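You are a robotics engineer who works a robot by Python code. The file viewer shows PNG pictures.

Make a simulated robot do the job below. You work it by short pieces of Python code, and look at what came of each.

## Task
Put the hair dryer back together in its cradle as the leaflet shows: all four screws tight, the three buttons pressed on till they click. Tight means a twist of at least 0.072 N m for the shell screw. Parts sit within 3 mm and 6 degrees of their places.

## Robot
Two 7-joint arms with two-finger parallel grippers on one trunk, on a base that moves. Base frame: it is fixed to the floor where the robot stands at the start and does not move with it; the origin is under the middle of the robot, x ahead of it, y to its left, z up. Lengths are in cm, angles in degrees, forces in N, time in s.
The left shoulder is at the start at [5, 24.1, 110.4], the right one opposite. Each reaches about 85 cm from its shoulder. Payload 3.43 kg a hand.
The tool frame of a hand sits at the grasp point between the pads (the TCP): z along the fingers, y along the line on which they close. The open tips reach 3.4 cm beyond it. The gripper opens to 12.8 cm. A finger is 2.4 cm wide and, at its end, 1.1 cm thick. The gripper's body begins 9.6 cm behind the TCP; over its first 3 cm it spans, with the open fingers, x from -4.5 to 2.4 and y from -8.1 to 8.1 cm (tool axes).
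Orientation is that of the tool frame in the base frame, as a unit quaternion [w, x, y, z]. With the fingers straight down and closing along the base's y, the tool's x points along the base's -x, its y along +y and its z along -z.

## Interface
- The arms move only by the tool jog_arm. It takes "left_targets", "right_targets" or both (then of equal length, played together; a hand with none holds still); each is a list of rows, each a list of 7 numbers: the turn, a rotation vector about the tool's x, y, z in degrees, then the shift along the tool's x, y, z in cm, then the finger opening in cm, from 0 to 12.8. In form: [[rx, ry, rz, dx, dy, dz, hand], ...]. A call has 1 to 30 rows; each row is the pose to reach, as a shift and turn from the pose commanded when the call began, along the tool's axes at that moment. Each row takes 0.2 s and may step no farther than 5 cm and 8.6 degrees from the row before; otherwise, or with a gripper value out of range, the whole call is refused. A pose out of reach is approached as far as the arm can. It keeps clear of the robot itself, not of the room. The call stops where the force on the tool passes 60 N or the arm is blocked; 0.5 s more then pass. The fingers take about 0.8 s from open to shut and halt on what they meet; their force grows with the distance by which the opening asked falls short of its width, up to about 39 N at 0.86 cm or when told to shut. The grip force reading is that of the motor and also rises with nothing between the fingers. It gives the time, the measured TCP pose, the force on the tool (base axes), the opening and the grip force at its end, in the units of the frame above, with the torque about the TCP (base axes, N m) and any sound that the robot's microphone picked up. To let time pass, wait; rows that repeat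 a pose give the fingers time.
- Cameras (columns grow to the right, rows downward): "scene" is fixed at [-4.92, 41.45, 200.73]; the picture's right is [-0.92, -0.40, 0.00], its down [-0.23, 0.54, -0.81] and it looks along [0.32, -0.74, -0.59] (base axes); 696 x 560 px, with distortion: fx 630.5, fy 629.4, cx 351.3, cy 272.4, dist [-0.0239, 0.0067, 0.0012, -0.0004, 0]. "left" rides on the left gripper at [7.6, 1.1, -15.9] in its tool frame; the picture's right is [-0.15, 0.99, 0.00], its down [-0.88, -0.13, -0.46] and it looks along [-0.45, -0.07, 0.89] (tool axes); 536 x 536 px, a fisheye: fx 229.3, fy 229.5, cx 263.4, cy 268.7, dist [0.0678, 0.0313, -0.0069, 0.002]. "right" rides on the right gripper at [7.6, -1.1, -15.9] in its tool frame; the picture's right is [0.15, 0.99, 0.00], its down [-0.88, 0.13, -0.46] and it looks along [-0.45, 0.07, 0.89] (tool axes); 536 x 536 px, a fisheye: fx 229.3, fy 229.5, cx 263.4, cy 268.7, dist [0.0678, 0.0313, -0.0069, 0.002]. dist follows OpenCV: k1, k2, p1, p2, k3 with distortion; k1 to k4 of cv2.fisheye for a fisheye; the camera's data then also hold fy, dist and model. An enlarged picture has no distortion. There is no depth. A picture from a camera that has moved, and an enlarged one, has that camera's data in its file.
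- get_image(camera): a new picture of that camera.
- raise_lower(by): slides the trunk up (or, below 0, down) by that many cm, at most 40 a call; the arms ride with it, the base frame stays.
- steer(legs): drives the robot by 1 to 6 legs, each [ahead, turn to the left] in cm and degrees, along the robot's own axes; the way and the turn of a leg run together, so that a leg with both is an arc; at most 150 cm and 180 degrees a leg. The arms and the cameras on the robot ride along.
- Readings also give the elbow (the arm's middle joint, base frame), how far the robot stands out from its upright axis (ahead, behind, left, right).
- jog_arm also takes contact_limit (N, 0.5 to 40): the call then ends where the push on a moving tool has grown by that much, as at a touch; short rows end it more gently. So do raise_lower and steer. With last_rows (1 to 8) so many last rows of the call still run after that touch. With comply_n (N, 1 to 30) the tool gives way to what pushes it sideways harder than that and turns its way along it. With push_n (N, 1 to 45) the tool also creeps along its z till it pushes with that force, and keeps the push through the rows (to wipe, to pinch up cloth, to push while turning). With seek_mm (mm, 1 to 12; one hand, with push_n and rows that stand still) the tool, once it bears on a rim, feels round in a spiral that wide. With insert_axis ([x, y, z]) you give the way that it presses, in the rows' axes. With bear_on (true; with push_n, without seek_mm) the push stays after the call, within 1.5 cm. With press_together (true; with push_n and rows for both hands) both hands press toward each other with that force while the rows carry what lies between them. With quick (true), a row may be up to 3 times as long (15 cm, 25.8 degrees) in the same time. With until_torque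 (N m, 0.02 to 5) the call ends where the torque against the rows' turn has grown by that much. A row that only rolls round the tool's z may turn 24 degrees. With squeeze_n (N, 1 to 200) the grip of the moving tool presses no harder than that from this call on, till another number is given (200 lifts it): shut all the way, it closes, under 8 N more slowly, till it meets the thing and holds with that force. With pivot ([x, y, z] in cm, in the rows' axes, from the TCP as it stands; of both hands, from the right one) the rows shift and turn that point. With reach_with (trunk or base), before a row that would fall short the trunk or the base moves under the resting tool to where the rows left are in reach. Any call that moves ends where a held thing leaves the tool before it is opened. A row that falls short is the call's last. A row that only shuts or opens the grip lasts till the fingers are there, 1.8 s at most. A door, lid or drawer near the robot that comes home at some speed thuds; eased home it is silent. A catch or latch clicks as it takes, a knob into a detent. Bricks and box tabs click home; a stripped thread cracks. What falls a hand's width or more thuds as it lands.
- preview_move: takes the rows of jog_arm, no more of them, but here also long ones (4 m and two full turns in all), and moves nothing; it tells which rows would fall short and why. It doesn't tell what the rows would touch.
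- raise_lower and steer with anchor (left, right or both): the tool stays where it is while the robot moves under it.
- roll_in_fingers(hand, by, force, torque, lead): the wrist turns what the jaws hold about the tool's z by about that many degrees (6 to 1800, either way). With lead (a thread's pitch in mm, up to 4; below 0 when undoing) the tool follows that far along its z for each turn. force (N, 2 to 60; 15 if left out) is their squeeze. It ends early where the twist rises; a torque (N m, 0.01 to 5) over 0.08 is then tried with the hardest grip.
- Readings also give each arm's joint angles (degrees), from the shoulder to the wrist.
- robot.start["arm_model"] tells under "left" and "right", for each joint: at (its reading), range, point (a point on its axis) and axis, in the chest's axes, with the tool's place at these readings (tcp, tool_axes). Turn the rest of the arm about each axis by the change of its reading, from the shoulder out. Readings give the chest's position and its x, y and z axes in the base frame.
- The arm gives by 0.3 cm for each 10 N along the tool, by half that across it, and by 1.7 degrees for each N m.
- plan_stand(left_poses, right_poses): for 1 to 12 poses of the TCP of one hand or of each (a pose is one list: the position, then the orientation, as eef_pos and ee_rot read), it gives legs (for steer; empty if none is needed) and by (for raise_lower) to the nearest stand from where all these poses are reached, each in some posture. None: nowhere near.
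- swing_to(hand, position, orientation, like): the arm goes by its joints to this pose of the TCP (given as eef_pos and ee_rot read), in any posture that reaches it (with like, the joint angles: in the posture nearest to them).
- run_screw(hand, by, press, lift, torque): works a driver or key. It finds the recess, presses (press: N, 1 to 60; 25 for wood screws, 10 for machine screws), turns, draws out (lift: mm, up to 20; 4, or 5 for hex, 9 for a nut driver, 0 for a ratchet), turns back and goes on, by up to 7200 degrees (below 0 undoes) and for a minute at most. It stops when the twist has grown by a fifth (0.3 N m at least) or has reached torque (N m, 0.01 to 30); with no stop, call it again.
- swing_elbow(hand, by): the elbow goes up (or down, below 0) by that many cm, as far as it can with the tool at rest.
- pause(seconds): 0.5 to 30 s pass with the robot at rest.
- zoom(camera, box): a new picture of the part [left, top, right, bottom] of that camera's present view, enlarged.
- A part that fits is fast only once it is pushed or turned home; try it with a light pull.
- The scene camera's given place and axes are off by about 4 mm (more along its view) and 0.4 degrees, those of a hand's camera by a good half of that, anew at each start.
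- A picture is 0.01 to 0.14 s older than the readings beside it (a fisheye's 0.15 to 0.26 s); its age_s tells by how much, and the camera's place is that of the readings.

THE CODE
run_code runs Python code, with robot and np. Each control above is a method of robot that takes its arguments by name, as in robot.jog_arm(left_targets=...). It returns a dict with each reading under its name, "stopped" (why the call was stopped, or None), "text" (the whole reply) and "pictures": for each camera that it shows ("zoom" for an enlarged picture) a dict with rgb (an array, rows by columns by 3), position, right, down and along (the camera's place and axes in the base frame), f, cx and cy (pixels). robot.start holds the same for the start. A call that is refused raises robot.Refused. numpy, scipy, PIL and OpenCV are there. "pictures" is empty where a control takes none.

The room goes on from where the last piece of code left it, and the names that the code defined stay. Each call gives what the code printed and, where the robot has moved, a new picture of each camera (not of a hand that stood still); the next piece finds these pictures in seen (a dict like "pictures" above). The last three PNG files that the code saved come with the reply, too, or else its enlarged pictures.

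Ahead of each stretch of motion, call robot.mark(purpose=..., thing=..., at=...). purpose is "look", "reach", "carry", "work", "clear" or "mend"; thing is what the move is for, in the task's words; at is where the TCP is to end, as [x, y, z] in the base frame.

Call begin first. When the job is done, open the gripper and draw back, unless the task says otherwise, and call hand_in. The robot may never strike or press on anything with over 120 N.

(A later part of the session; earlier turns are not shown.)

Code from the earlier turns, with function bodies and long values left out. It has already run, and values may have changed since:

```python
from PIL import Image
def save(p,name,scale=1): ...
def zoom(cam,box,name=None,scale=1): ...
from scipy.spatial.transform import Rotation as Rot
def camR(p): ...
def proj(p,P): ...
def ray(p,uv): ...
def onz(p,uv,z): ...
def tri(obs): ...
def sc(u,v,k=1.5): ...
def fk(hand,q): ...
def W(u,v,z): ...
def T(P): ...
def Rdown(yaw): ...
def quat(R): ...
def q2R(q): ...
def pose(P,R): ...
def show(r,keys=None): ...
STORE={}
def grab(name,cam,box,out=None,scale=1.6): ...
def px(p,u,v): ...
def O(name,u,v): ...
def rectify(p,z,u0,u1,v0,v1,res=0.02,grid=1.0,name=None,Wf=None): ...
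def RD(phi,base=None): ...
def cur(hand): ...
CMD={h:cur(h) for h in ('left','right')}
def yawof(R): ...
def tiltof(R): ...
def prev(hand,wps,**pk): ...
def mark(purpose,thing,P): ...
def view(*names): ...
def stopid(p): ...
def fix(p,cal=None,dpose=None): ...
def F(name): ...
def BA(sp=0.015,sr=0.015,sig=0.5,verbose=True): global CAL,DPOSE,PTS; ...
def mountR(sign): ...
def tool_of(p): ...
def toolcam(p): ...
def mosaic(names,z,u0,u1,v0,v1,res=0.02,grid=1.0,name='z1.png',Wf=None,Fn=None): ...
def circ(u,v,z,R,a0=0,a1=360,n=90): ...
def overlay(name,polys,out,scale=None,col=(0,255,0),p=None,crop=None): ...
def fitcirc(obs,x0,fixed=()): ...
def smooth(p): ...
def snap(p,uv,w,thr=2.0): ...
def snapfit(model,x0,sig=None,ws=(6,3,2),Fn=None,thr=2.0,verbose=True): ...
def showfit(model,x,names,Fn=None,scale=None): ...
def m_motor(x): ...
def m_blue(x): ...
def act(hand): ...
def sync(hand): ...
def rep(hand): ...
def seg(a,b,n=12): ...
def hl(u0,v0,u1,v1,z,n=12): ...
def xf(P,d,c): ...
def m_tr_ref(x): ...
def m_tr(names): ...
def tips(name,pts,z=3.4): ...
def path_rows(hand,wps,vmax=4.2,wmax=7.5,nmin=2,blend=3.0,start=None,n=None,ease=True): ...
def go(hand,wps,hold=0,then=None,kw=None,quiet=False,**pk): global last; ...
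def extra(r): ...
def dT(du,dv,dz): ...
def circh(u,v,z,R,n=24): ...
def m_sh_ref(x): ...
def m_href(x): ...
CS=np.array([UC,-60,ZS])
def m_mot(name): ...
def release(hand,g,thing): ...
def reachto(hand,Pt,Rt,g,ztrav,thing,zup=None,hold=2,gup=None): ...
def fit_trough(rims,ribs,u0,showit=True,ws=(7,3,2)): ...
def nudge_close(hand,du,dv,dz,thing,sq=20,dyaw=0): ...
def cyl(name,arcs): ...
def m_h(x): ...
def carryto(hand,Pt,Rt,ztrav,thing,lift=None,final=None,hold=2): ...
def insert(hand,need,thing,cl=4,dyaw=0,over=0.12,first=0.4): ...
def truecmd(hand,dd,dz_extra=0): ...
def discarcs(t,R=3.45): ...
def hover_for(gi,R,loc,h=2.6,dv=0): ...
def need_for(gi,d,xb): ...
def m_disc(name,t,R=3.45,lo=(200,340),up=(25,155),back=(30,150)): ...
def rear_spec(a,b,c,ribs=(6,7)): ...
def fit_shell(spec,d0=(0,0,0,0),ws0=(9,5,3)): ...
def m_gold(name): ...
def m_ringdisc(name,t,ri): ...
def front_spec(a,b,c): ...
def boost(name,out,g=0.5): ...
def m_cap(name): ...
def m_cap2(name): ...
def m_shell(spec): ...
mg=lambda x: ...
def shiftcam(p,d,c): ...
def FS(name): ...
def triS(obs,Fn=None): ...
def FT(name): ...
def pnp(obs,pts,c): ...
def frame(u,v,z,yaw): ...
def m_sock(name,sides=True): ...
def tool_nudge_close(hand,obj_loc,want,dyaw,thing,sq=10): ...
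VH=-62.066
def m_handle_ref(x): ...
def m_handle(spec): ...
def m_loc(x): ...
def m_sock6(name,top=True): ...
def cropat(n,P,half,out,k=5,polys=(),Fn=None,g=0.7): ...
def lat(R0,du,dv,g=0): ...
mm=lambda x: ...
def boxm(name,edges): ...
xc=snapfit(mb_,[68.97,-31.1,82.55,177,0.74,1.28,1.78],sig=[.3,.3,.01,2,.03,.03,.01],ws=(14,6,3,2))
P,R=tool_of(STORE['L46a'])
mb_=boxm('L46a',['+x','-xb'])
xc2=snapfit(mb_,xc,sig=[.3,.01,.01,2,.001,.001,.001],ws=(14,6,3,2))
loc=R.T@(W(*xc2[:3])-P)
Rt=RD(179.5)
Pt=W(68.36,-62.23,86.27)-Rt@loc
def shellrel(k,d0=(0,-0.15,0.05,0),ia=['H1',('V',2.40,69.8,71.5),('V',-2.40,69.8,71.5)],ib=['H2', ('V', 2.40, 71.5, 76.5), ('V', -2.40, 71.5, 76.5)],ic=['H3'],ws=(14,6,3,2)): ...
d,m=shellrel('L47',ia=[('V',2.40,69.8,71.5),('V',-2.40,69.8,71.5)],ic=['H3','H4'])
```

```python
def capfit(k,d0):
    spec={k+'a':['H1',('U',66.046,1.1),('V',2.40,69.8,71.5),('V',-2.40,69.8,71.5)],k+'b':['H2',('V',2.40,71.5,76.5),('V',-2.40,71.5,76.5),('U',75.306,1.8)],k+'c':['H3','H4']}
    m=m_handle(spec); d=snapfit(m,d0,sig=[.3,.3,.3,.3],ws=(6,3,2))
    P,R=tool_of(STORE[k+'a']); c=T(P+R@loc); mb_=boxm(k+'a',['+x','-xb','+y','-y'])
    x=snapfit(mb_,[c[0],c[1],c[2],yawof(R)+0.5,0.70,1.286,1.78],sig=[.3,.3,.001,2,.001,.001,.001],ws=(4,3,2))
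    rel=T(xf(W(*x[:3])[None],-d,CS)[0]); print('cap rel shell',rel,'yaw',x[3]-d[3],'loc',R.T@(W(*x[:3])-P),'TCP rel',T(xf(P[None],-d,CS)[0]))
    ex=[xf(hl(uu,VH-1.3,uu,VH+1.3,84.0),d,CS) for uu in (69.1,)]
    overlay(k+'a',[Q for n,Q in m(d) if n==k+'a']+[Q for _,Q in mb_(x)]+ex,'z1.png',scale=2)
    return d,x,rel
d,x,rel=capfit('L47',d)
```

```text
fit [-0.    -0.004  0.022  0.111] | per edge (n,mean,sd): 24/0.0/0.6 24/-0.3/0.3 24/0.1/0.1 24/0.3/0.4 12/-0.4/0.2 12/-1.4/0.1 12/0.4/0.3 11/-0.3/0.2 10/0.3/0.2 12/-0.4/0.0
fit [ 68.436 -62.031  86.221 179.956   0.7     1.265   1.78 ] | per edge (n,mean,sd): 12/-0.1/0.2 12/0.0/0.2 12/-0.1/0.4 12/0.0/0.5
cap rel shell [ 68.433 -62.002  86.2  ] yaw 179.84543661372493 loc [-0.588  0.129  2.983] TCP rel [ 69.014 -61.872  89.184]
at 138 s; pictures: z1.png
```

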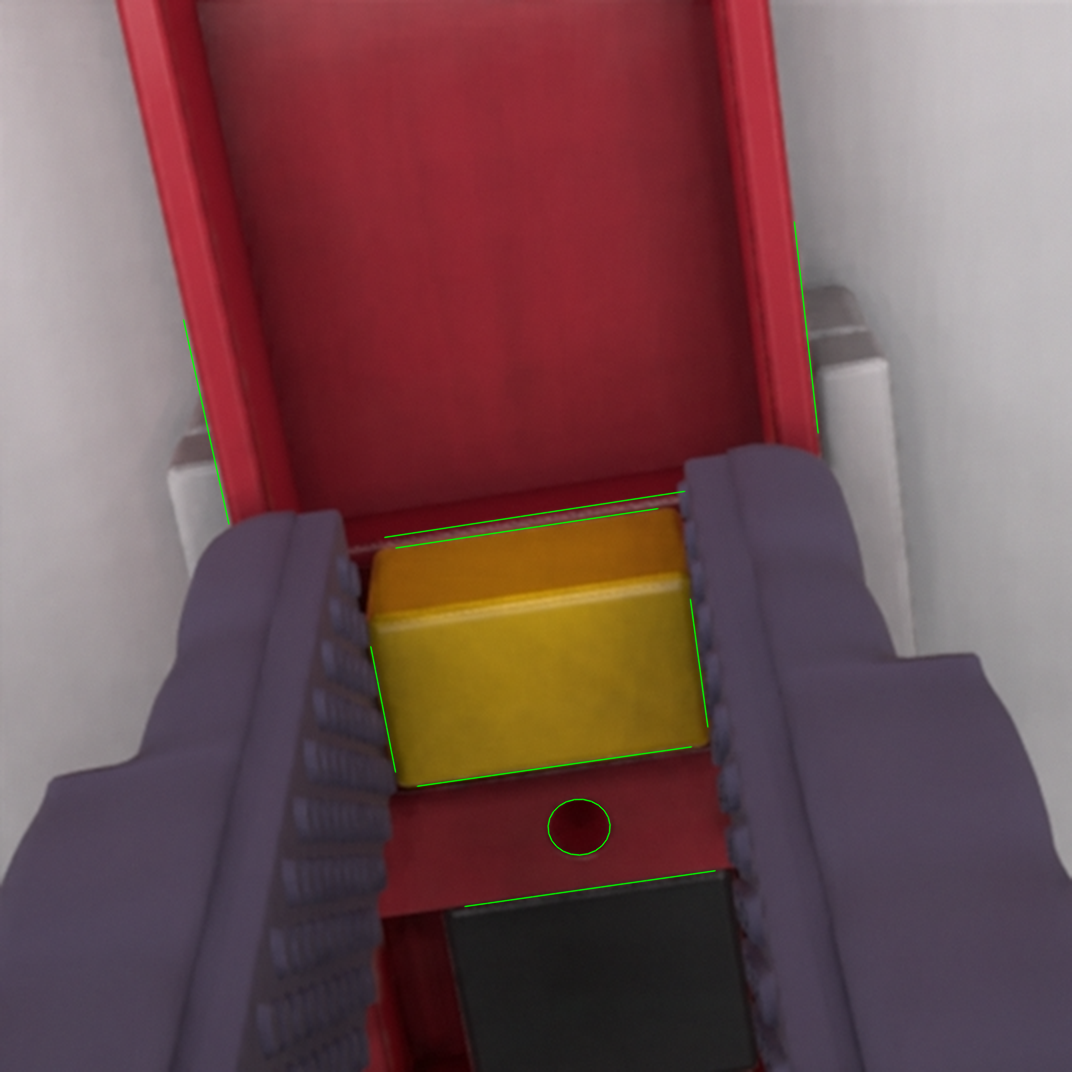

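```python
P0,R0=sync('left'); R=Rot.from_euler('z',0.1,degrees=True).as_matrix()@R0
Pt=P0+dT(-0.37,-0.05,-0.64); mark('carry','capacitor',Pt)
go('left',[(P0+dT(-0.37,-0.05,-0.15),R,0,0.2),(Pt,R,0,0.25)],hold=2,blend=0.0,kw=dict(contact_limit=3))
print('went',T(act('left')[0]-P0))
k='L48'; grab(k+'a','left',[220,195,310,285],None,2); grab(k+'b','left',[190,90,340,290],None,2);grab(k+'c','left',[140,20,380,200],None,1.6)
d,m=shellrel('L48',d0=d,ia=[('V',2.40,69.8,71.5),('V',-2.40,69.8,71.5)],ic=['H3','H4'])
d,x,rel=capfit('L48',d)
```

```text
left t 139.4 stop: None | T [ 68.598 -62.078  88.685] yaw 179.41 tilt [ 0.11 -0.01] | F [0.3 0.8 0.3] M [ 0.01 -0.01  0.01] gap 2.53 gf 15.4 | q [109.4, 1.8, -105.5, 98.5, -72.3, 73.2, 90.9] | err [-0.05 -0.13  0.12] read [-0.13 -0.02 -0.15] chest z 110.48
   > left_mean force: [0.5, -0.03, 0.36]
   > right_mean force: [-0.6, -0.19, 0.25]
went [-0.418 -0.178 -0.521]
fit [ 0.038 -0.188  0.117  0.088] | per edge (n,mean,sd): 24/-0.4/0.4 24/0.1/0.2 24/0.3/0.9 12/-0.9/0.1 12/0.3/0.2 12/-0.1/0.3 10/0.2/0.2
L48 TCP rel shell [ 68.557 -61.871  88.568]
fit [ 0.034 -0.19   0.142  0.053] | per edge (n,mean,sd): 23/-0.0/0.7 24/-0.4/0.3 24/0.1/0.3 24/0.2/0.5 12/-0.3/0.2 12/-1.5/0.1 12/0.2/0.1 12/-0.3/0.3 10/0.2/0.2 12/-0.4/0.1
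fit [ 68.016 -62.202  85.701 179.647   0.706   1.265   1.78 ] | per edge (n,mean,sd): 12/-0.1/0.1 12/0.1/0.1 12/-0.1/0.6 12/0.0/0.6
cap rel shell [ 67.98  -62.     85.559] yaw 179.5931873427372 loc [-0.587  0.13   2.983] TCP rel [ 68.563 -61.876  88.543]
at 139 s; pictures: scene, left, z1.png
```

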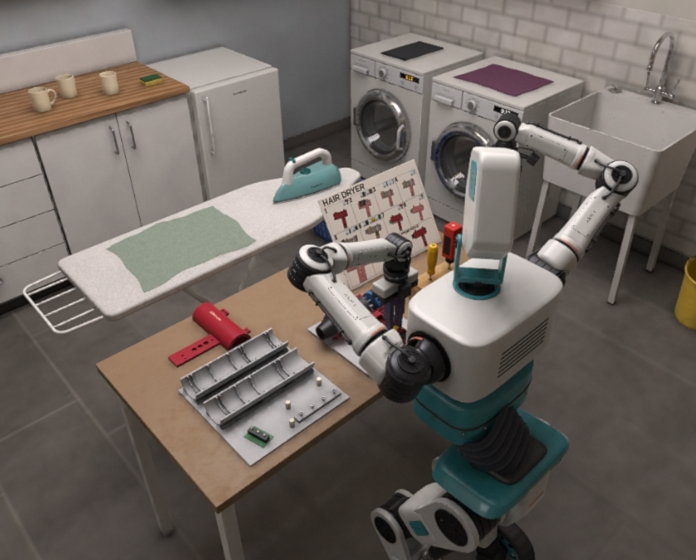

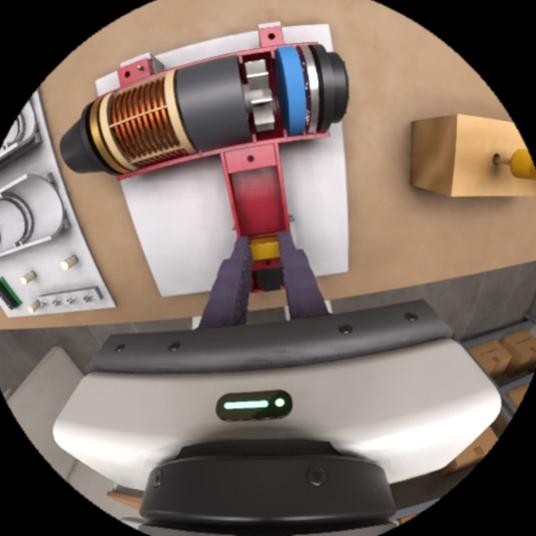

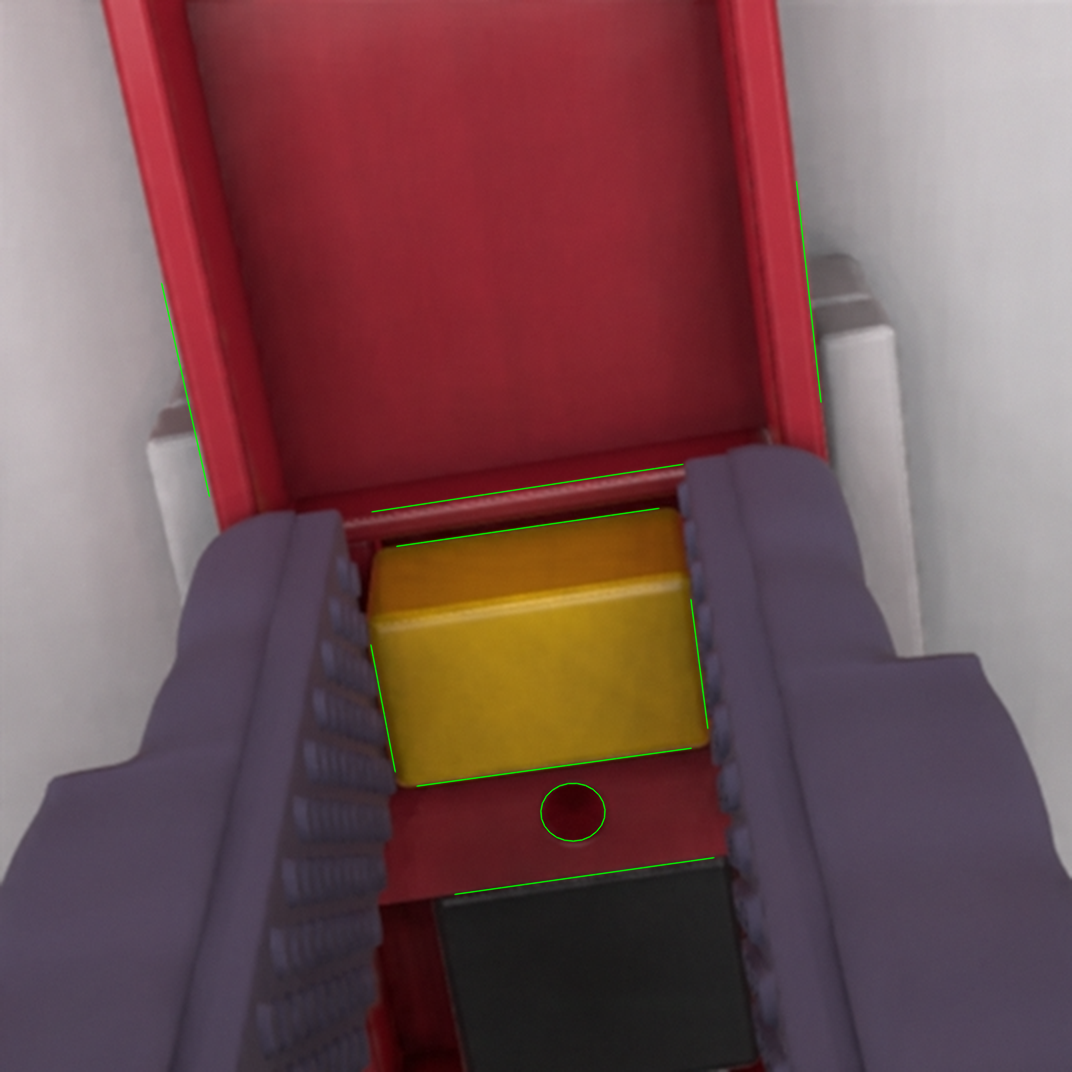

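```python
P0,R0=sync('left'); R=Rot.from_euler('z',0.2,degrees=True).as_matrix()@R0
Pt=P0+dT(0.02,-0.07,-0.07); mark('carry','capacitor',Pt)
go('left',[(Pt,R,0,0.1)],hold=2,blend=0.0,kw=dict(contact_limit=3))
d,m=shellrel('L49',d0=d,ia=[('V',2.40,69.8,71.5),('V',-2.40,69.8,71.5)],ic=['H3','H4'])
d,x,rel=capfit('L49',d)
```

```text
left t 140.6 stop: None | T [ 68.519 -62.308  88.585] yaw 179.78 tilt [ 0.09 -0.12] | F [0.1 0.3 1.2] M [-0.03  0.02 -0.03] gap 2.53 gf 15.0 | q [109.4, 1.6, -105.5, 98.2, -72.2, 73.1, 91.3] | err [-0.1  -0.16 -0.03] read [ 0.01  0.07 -0.06] chest z 110.48
   > left_mean force: [0.15, 0.08, -0.26]
   > right_mean force: [-0.04, -0.1, 0.14]
fit [-0.037 -0.27  -0.001 -0.005] | per edge (n,mean,sd): 24/-0.4/0.5 24/0.1/0.2 19/0.5/0.5 12/-0.9/0.1 12/0.4/0.3 12/-0.1/0.2 10/0.3/0.2
L49 TCP rel shell [ 68.556 -62.039  88.587]
fit [-0.044 -0.271  0.025 -0.026] | per edge (n,mean,sd): 23/0.2/0.8 24/-0.4/0.2 24/0.1/0.3 19/0.3/0.2 12/-0.3/0.2 12/-1.4/0.0 12/0.3/0.3 11/-0.3/0.2 10/0.3/0.2 12/-0.4/0.0
fit [ 67.936 -62.442  85.602 179.97    0.706   1.265   1.78 ] | per edge (n,mean,sd): 12/-0.1/0.1 12/0.1/0.1 12/-0.1/0.5 12/0.1/0.5
cap rel shell [ 67.981 -62.177  85.577] yaw 179.99651089917876 loc [-0.588  0.13   2.983] TCP rel [ 68.564 -62.043  88.56 ]
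at 141 s; pictures: scene, z1.png
```

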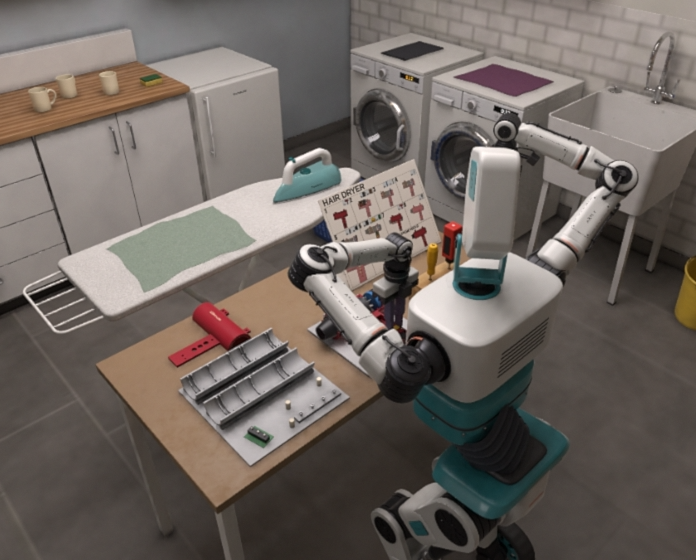

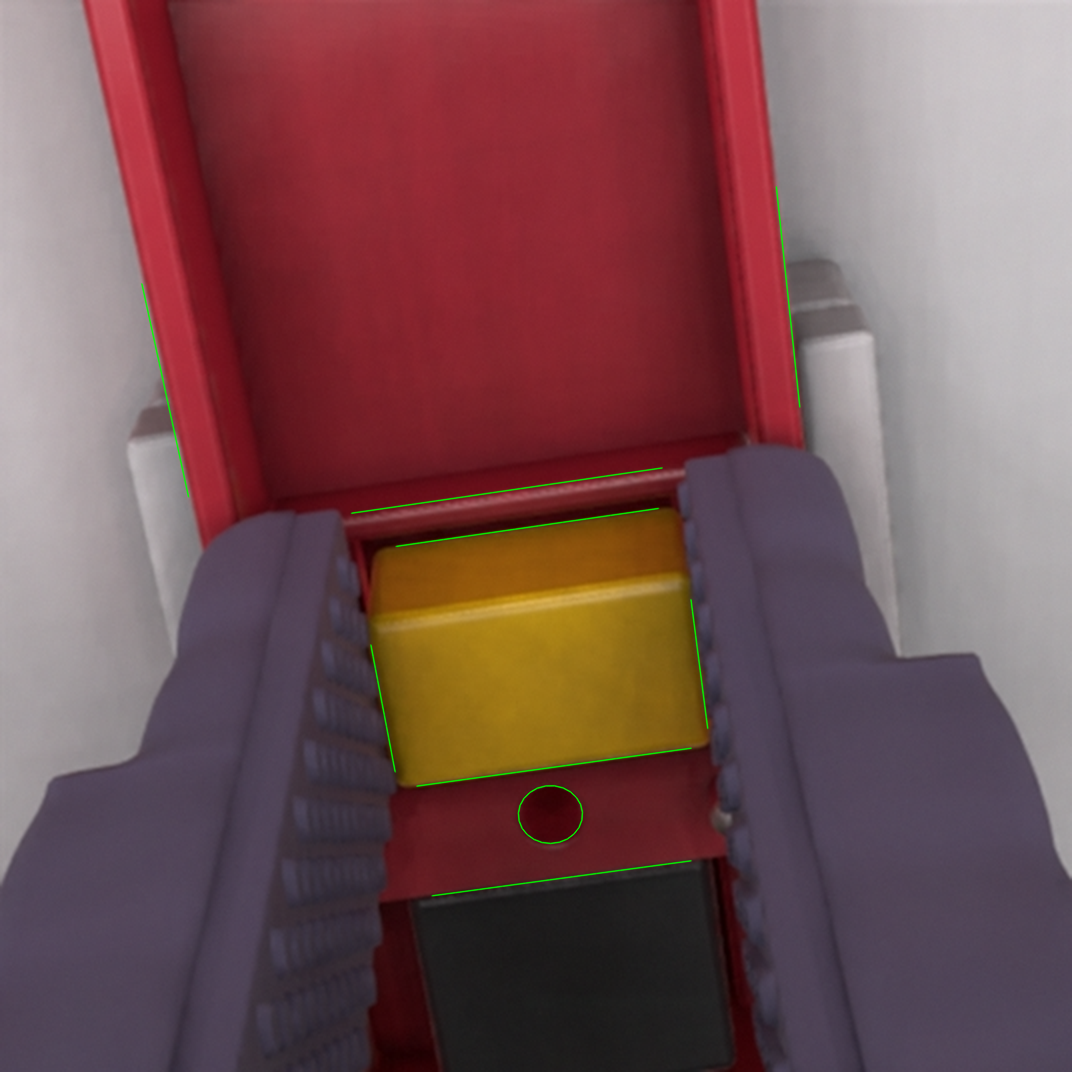

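```python
ims=[]
for n in ['L48a','L49a']:
    im=STORE[n]['rgb']; im=(255*(im/255.)**0.5).astype(np.uint8)
    ims.append(np.array(Image.fromarray(im[245:325,155:215]).resize((600,800),Image.LANCZOS)))
Image.fromarray(np.hstack(ims)).save('z1.png')
ims=[]
for n in ['L48a','L49a']:
    im=STORE[n]['rgb']; im=(255*(im/255.)**0.5).astype(np.uint8)
    ims.append(np.array(Image.fromarray(im[220:300,305:365]).resize((600,800),Image.LANCZOS)))
Image.fromarray(np.hstack(ims)).save('z2.png')
# side blocks' inner edges from the empty pocket (L44a)
d44=np.array([0.058,-0.183,0.073,0.088]); q=shiftcam(F('L44a'),d44,CS)
for p_ in [(290,105),(318,280),(634,48),(660,230)]: print(T(onz(q,px(STORE['L44a'],*p_),83.78)).round(3))
pl=[hl(67.4,vv,68.8,vv,83.78) for vv in (-60.67,-63.475)]
cropat('L44a',W(68,VH,83.78),150,'z3.png',k=4,polys=pl,Fn=lambda n:q,g=0.6)
```

```text
[ 68.735 -60.745  83.78 ]
[ 67.358 -60.704  83.78 ]
[ 68.75 -63.44  83.78]
[ 67.335 -63.458  83.78 ]
at 141 s; pictures: z1.png, z2.png, z3.png
```

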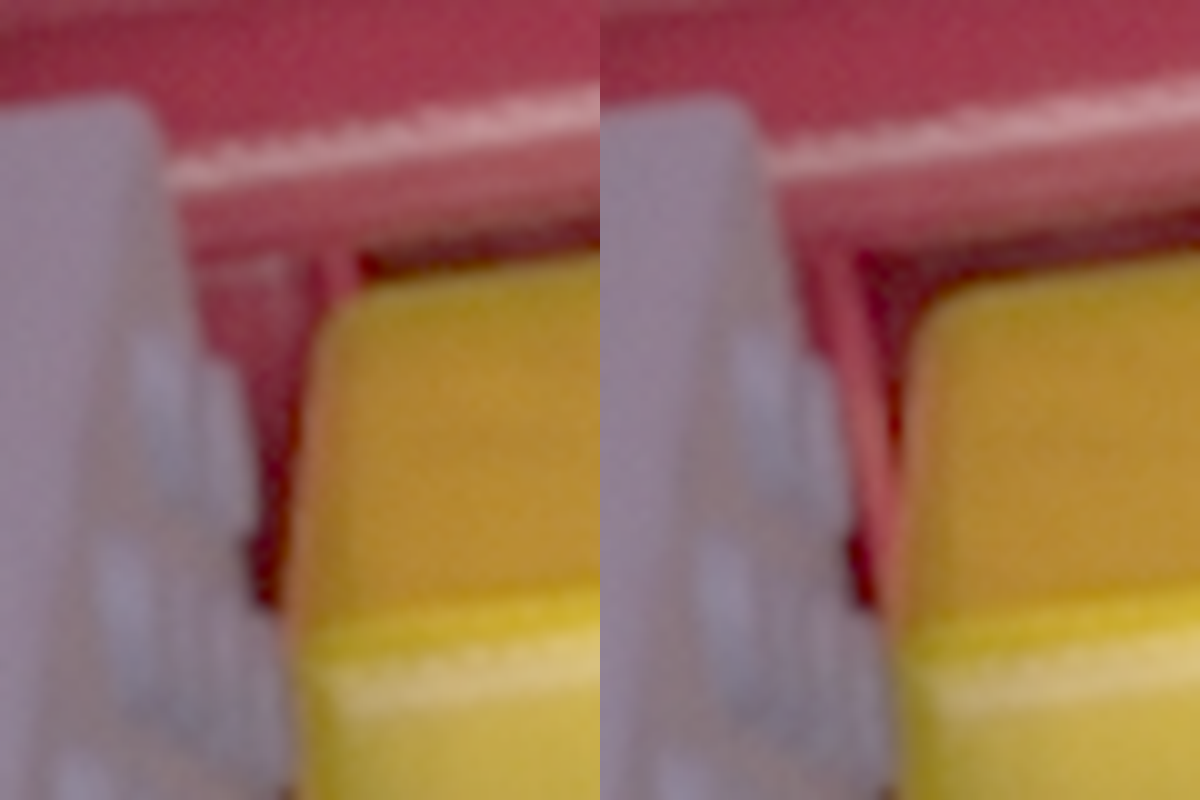

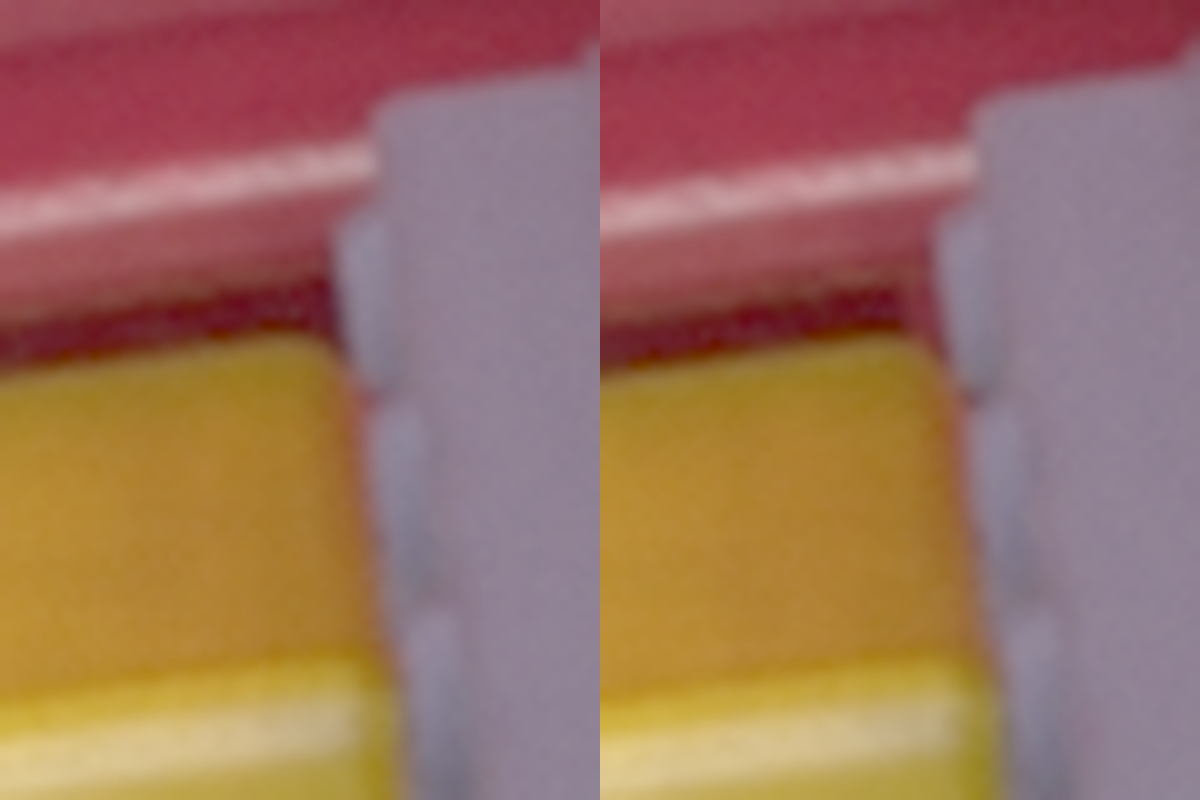

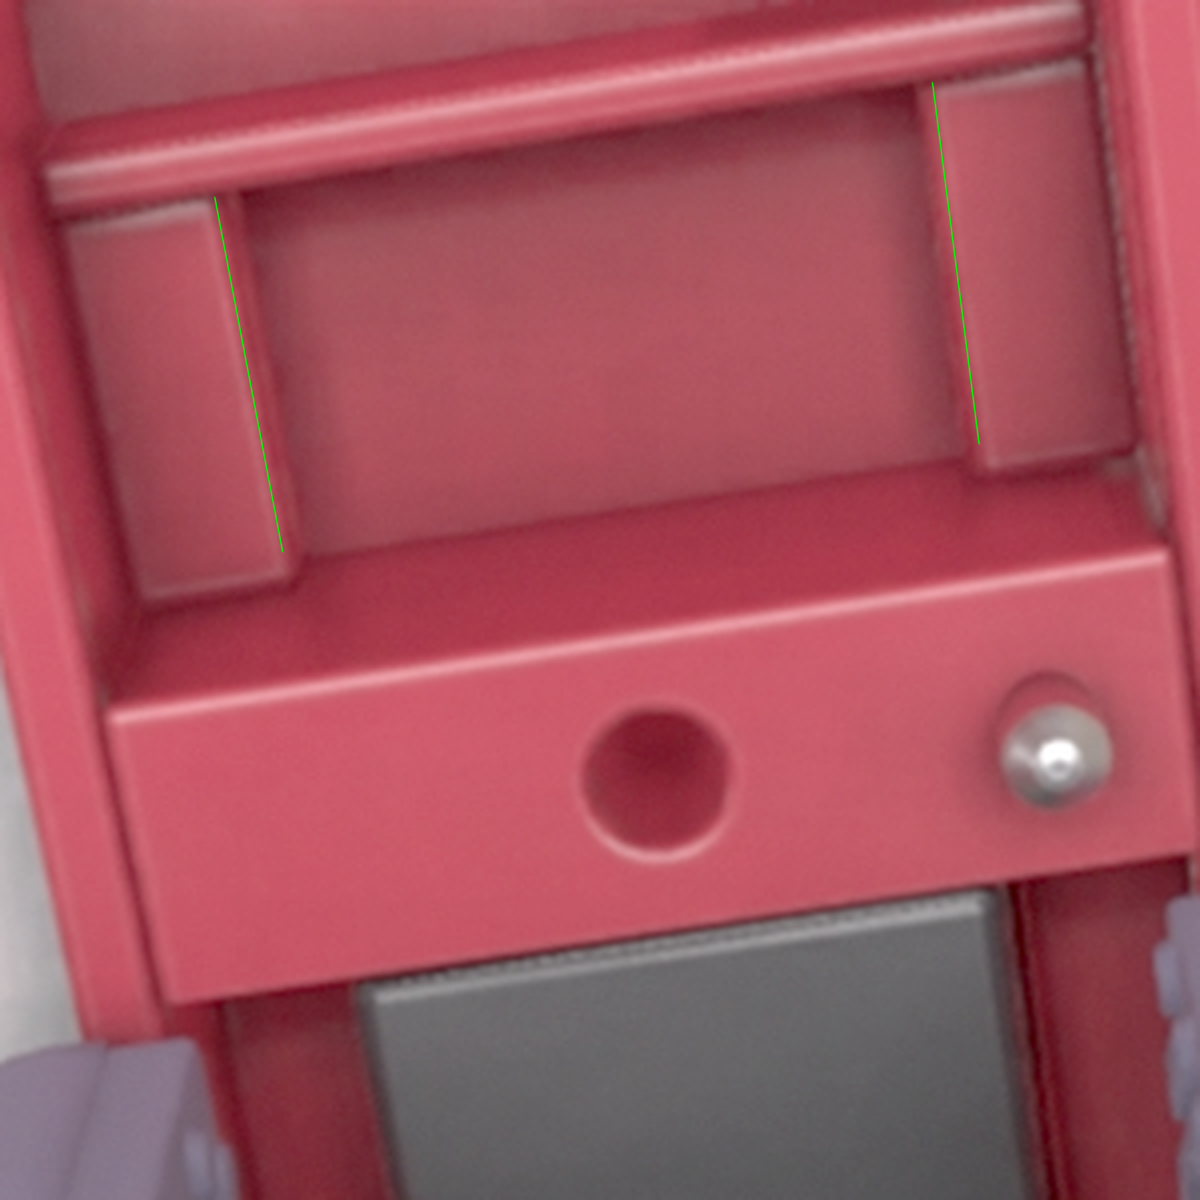

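```python
P0,R0=sync('left')
Pt=P0+dT(0.0,0.055,-0.05); mark('carry','capacitor',Pt)
go('left',[(Pt,R0,0,0.1)],hold=2,blend=0.0,kw=dict(contact_limit=3))
d,m=shellrel('L50',d0=d,ia=[('V',2.40,69.8,71.5),('V',-2.40,69.8,71.5)],ic=['H3','H4'])
d,x,rel=capfit('L50',d)
```

```text
left t 141.6 stop: None | T [ 68.511 -62.257  88.534] yaw 179.79 tilt [ 0.1  -0.12] | F [ 0.1 -0.1 -0.1] M [0.01 0.   0.04] gap 2.53 gf 14.3 | q [109.4, 1.7, -105.6, 98.3, -72.3, 73.1, 91.4] | err [-0.01 -0.   -0.  ] read [-0.1  -0.01  0.02] chest z 110.48
   > left_mean force: [0.36, -0.07, 0.5]
   > right_mean force: [0.08, 0.0, 0.02]
fit [-0.028 -0.31   0.012 -0.062] | per edge (n,mean,sd): 24/-0.3/0.5 24/0.1/0.2 21/0.4/0.6 12/-0.7/0.0 12/0.3/0.2 12/-0.1/0.2 10/0.2/0.2
L50 TCP rel shell [ 68.542 -61.961  88.522]
fit [-0.041 -0.312  0.049 -0.086] | per edge (n,mean,sd): 24/0.2/0.9 24/-0.4/0.1 24/0.1/0.3 20/0.3/0.2 12/-0.3/0.1 12/-1.3/0.0 12/0.3/0.3 12/-0.3/0.2 10/0.3/0.2 12/-0.5/0.1
fit [ 67.929 -62.391  85.55  179.983   0.706   1.265   1.78 ] | per edge (n,mean,sd): 12/-0.1/0.1 12/0.1/0.1 12/-0.1/0.5 12/0.1/0.4
cap rel shell [ 67.973 -62.099  85.501] yaw 180.0689475810619 loc [-0.587  0.13   2.983] TCP rel [ 68.555 -61.964  88.485]
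at 142 s; pictures: scene, z1.png
```

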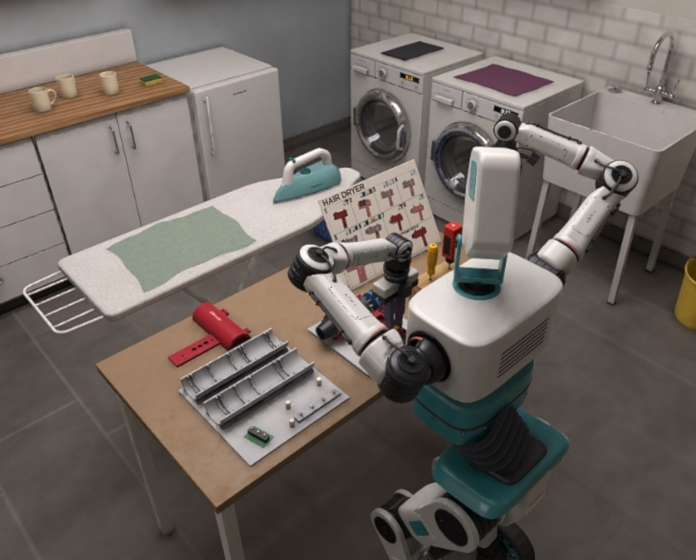

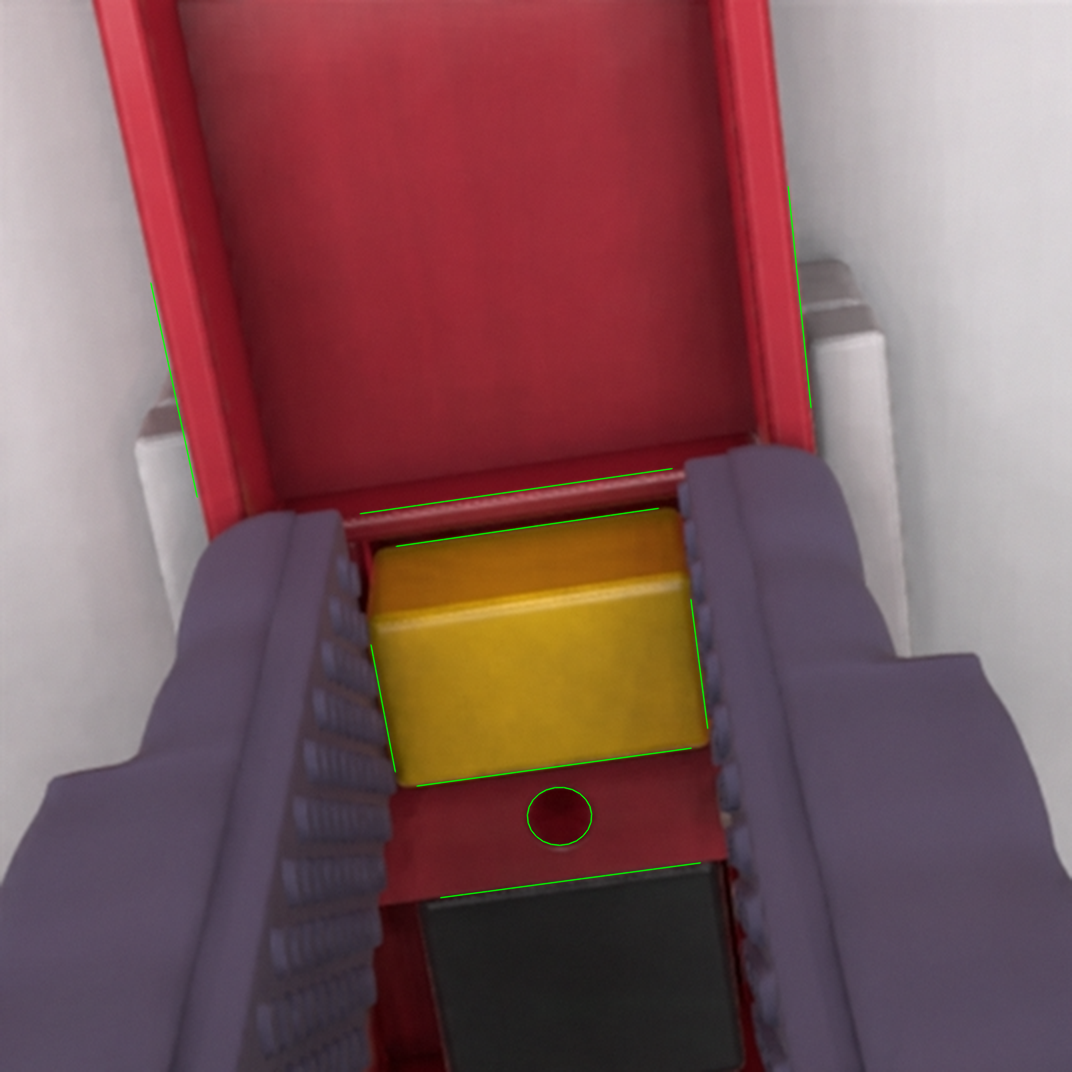

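```python
P0,R0=sync('left'); mark('clear','capacitor',P0)
go('left',[(P0,R0,3.3)],n=1,ease=False,hold=2)
d,m=shellrel('L51',d0=d,ia=['H1',('V',2.40,69.8,71.5),('V',-2.40,69.8,71.5)],ic=['H3','H4']); view('L51a')
```

```text
left t 142.8 stop: None | T [ 68.439 -62.207  88.583] yaw 179.85 tilt [ 0.03 -0.14] | F [-0.2  0.7  0. ] M [-0.   -0.02  0.02] gap 3.33 gf 0.1 | q [109.4, 1.7, -105.6, 98.4, -72.3, 73.0, 91.4] | err [-0.07  0.05  0.05] read [-0.03 -0.04 -0.05] chest z 110.48
   > left_mean force: [0.03, 0.02, -0.11]
   > right_mean force: [0.05, 0.18, 0.05]
fit [-0.127 -0.238  0.095  0.04 ] | per edge (n,mean,sd): 24/0.0/0.3 24/-0.4/0.2 24/0.1/0.1 19/0.3/0.4 12/-1.2/0.0 12/0.5/0.2 12/-0.3/0.3 10/0.3/0.2
L51 TCP rel shell [ 68.564 -61.96   88.488]
at 143 s; pictures: scene, left, z1.png
```

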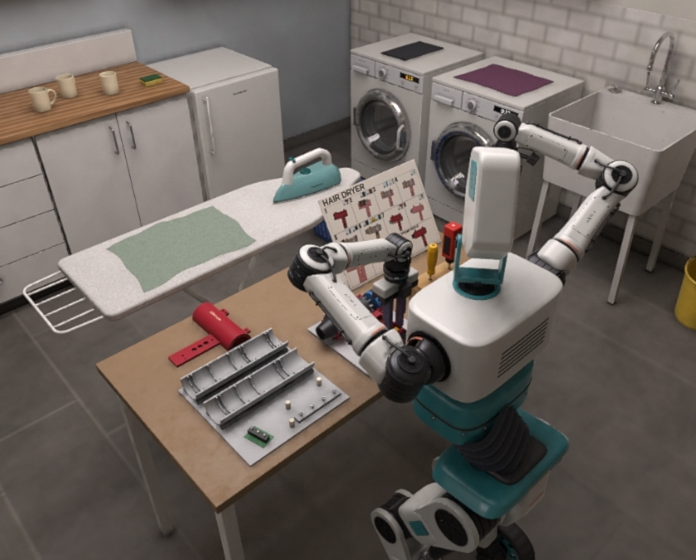

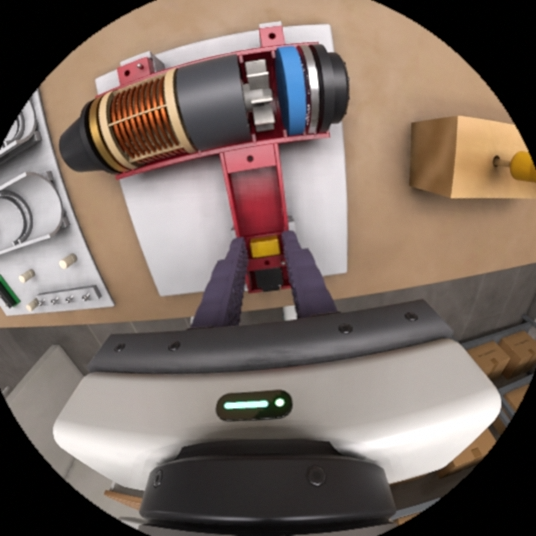

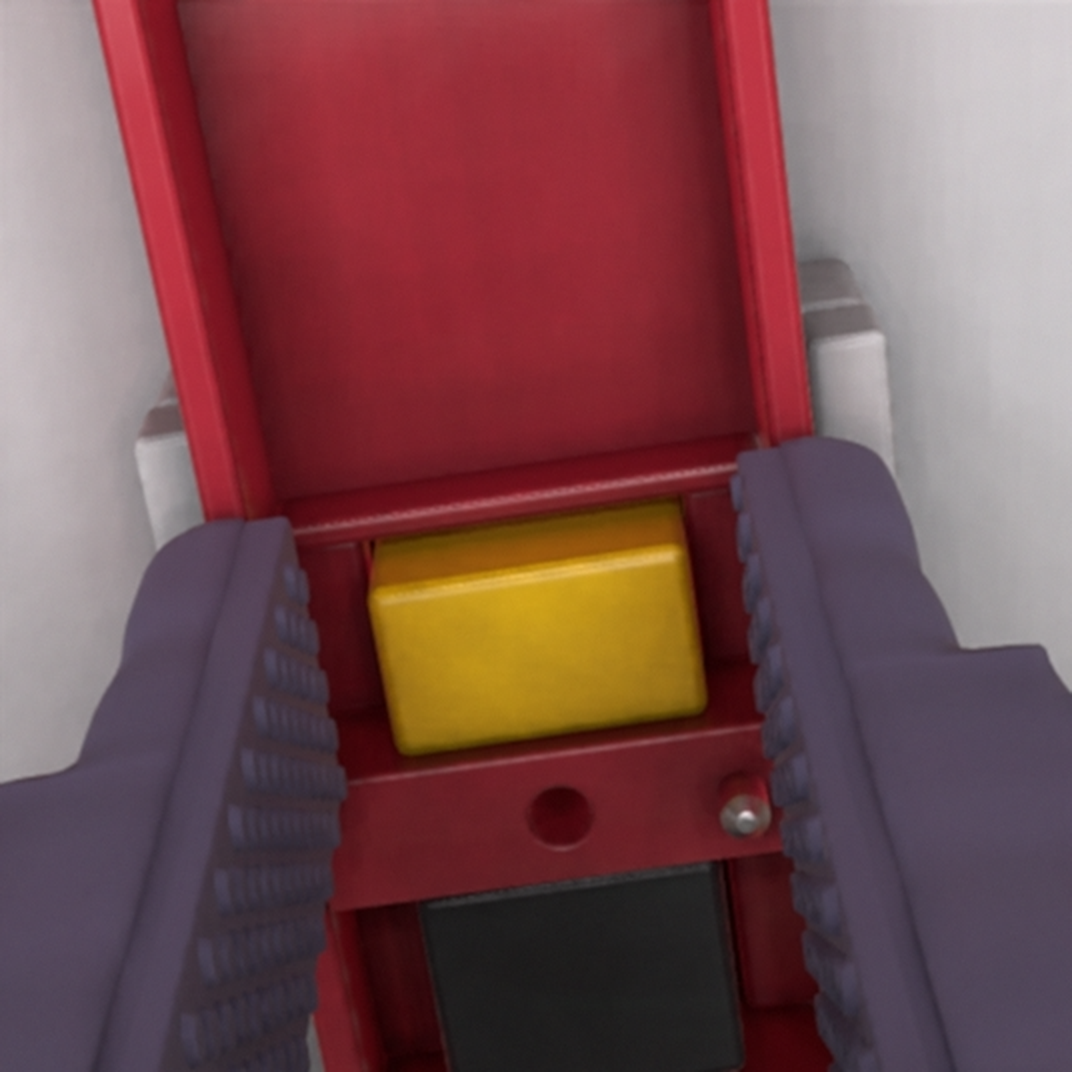

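```python
p=STORE['L51a']; c=toolcam(p)
def onx(c,uv,x):
    d_=ray(c,uv); return c['position']+d_*(x-c['position'][0])/d_[0]
for xx in (0.95,0.6):
    print('x',xx)
    for q_ in [(738,452),(800,440),(860,445),(885,465),(900,510),(912,550),(935,592),(957,648),(288,518),(200,522),(158,550),(140,595),(130,650),(100,715),(80,763)]:
        print(q_,onx(c,px(p,*q_),xx).round(2))
def m_board(name,edges=('+x','-x','+y','-y'),blk=('+x','-x','+y','-y'),stems=True):
    def m(x):
        u,v,z,yaw,a,b,ba,bb,bh=x; f=frame(u,v,z,yaw); L=[]   # z: board top
        for k in edges:
            s=1 if k[0]=='+' else -1; lo,hi=(k[2],k[3]) if len(k)>2 and not isinstance(k,str) else (None,None)
            if k[1]=='x': L.append(seg(f(s*a,-b+0.15 if lo is None else lo),f(s*a,b-0.15 if hi is None else hi)))
            else: L.append(seg(f(-a+0.15 if lo is None else lo,s*b),f(a-0.15 if hi is None else hi,s*b)))
        for k in blk:
            s=1 if k[0]=='+' else -1; lo,hi=(k[2],k[3]) if len(k)>2 and not isinstance(k,str) else (None,None)
            if k[1]=='x': L.append(seg(f(s*ba,-bb+0.15,bh),f(s*ba,bb-0.15,bh)))
            else: L.append(seg(f(-ba+0.15 if lo is None else lo,s*bb,bh),f(ba-0.15 if hi is None else hi,s*bb,bh)))
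        return [(name,P) for P in L]
    return m
xb=[66.2,-14.21,81.0,194.7,3.025,1.975,2.75,0.75,1.3]
overlay('L45pcb',[P for _,P in m_board('L45pcb')(xb)],'z1.png',scale=2)
Rt=RD(194.7); Pt=W(66.25,-14.25,82.3)-Rt@np.array([-0.18,0.12,2.8])+dT(0,0,1.0); print(T(Pt))
sync('left'); P0,R0=CMD['left']
prev('left',[(P0+dT(0,0,2),R0,3.3),(Pt+dT(0,0,4),Rt,2.8),(Pt,Rt,2.8)]);
```

```text
x 0.95
(738, 452) [0.95 1.91 3.43]
(800, 440) [0.95 2.39 3.51]
(860, 445) [0.95 2.83 3.19]
(885, 465) [0.95 2.95 2.65]
(900, 510) [0.95 2.94 1.65]
(912, 550) [0.95 2.92 0.83]
(935, 592) [0.95 2.96 0.02]
(957, 648) [ 0.95  2.96 -0.95]
(288, 518) [ 0.95 -1.64  3.38]
(200, 522) [ 0.95 -2.37  3.59]
(158, 550) [ 0.95 -2.64  3.06]
(140, 595) [ 0.95 -2.65  2.1 ]
(130, 650) [ 0.95 -2.58  1.  ]
(100, 715) [ 0.95 -2.63 -0.13]
(80, 763) [ 0.95 -2.65 -0.89]
x 0.6
(738, 452) [0.6  1.94 4.48]
(800, 440) [0.6  2.46 4.56]
(860, 445) [0.6  2.91 4.22]
(885, 465) [0.6  3.04 3.66]
(900, 510) [0.6  3.03 2.6 ]
(912, 550) [0.6  3.01 1.74]
(935, 592) [0.6  3.05 0.88]
(957, 648) [ 0.6   3.06 -0.14]
(288, 518) [ 0.6  -1.79  4.43]
(200, 522) [ 0.6  -2.56  4.64]
(158, 550) [ 0.6  -2.85  4.08]
(140, 595) [ 0.6  -2.86  3.07]
(130, 650) [ 0.6  -2.78  1.91]
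(100, 715) [ 0.6  -2.84  0.73]
(80, 763) [ 0.6  -2.86 -0.07]
[ 66.394 -14.088  86.1  ]
15 every row is in reach
at 143 s; pictures: scene, z1.png
```

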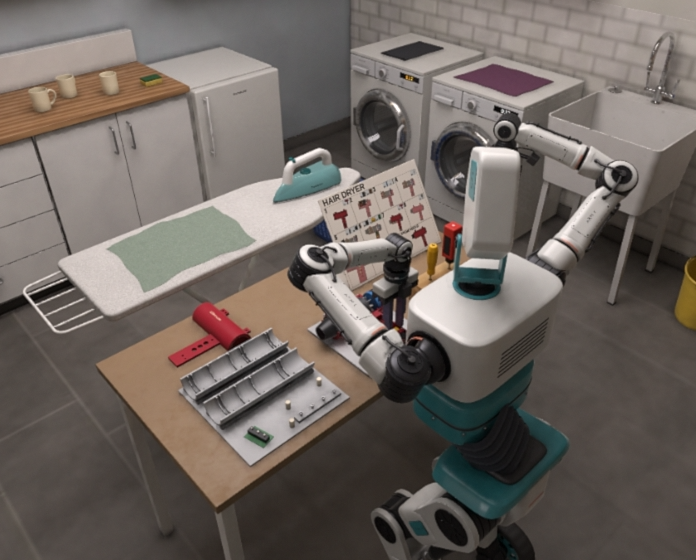

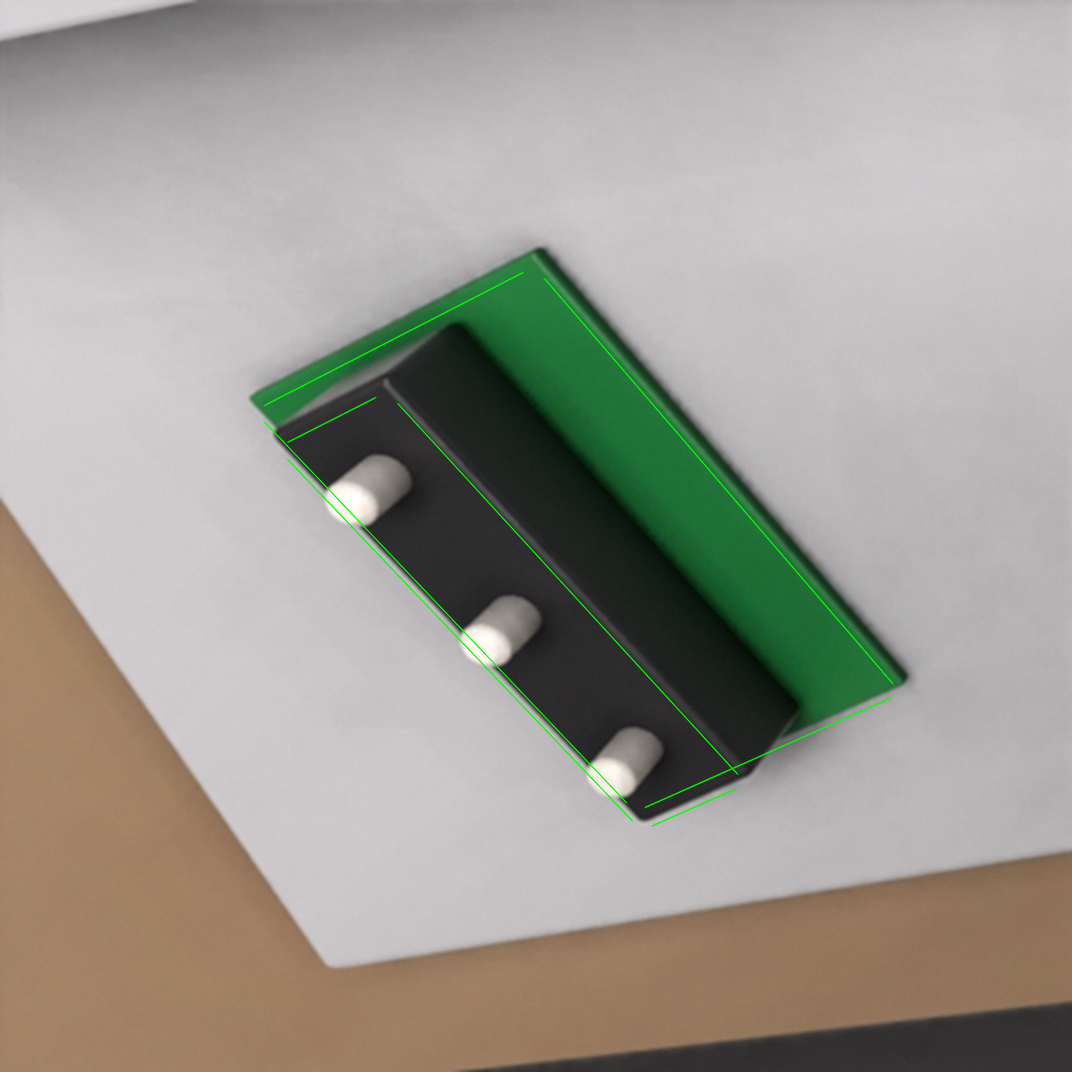

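```python
Rt=RD(194.7); want=np.array([-0.18,0.12,2.7]); Pt=W(66.3,-14.3,82.3)-Rt@want+dT(0,0,1.0)
sync('left')
reachto('left',Pt,Rt,2.8,90.3,'switch board')
grab('L52a','left',[220,195,310,285],'z1.png',2)
```

```text
left t 146.5 stop: None | T [ 66.646 -14.107  85.741] yaw 194.53 tilt [0.19 0.31] | F [ 0.9 -0.3  1.3] M [-0.02 -0.03  0.02] gap 2.79 gf 0.1 | q [117.5, 90.7, -119.7, 120.3, -91.7, 88.3, 44.4] | err [ 0.2   0.03 -0.26] read [-0.   -0.1  -0.05] chest z 110.53
   > left_mean force: [-0.14, -0.24, -0.6]
   > right_mean force: [-0.37, -0.44, 0.18]
at 147 s; pictures: scene, left, z1.png
```

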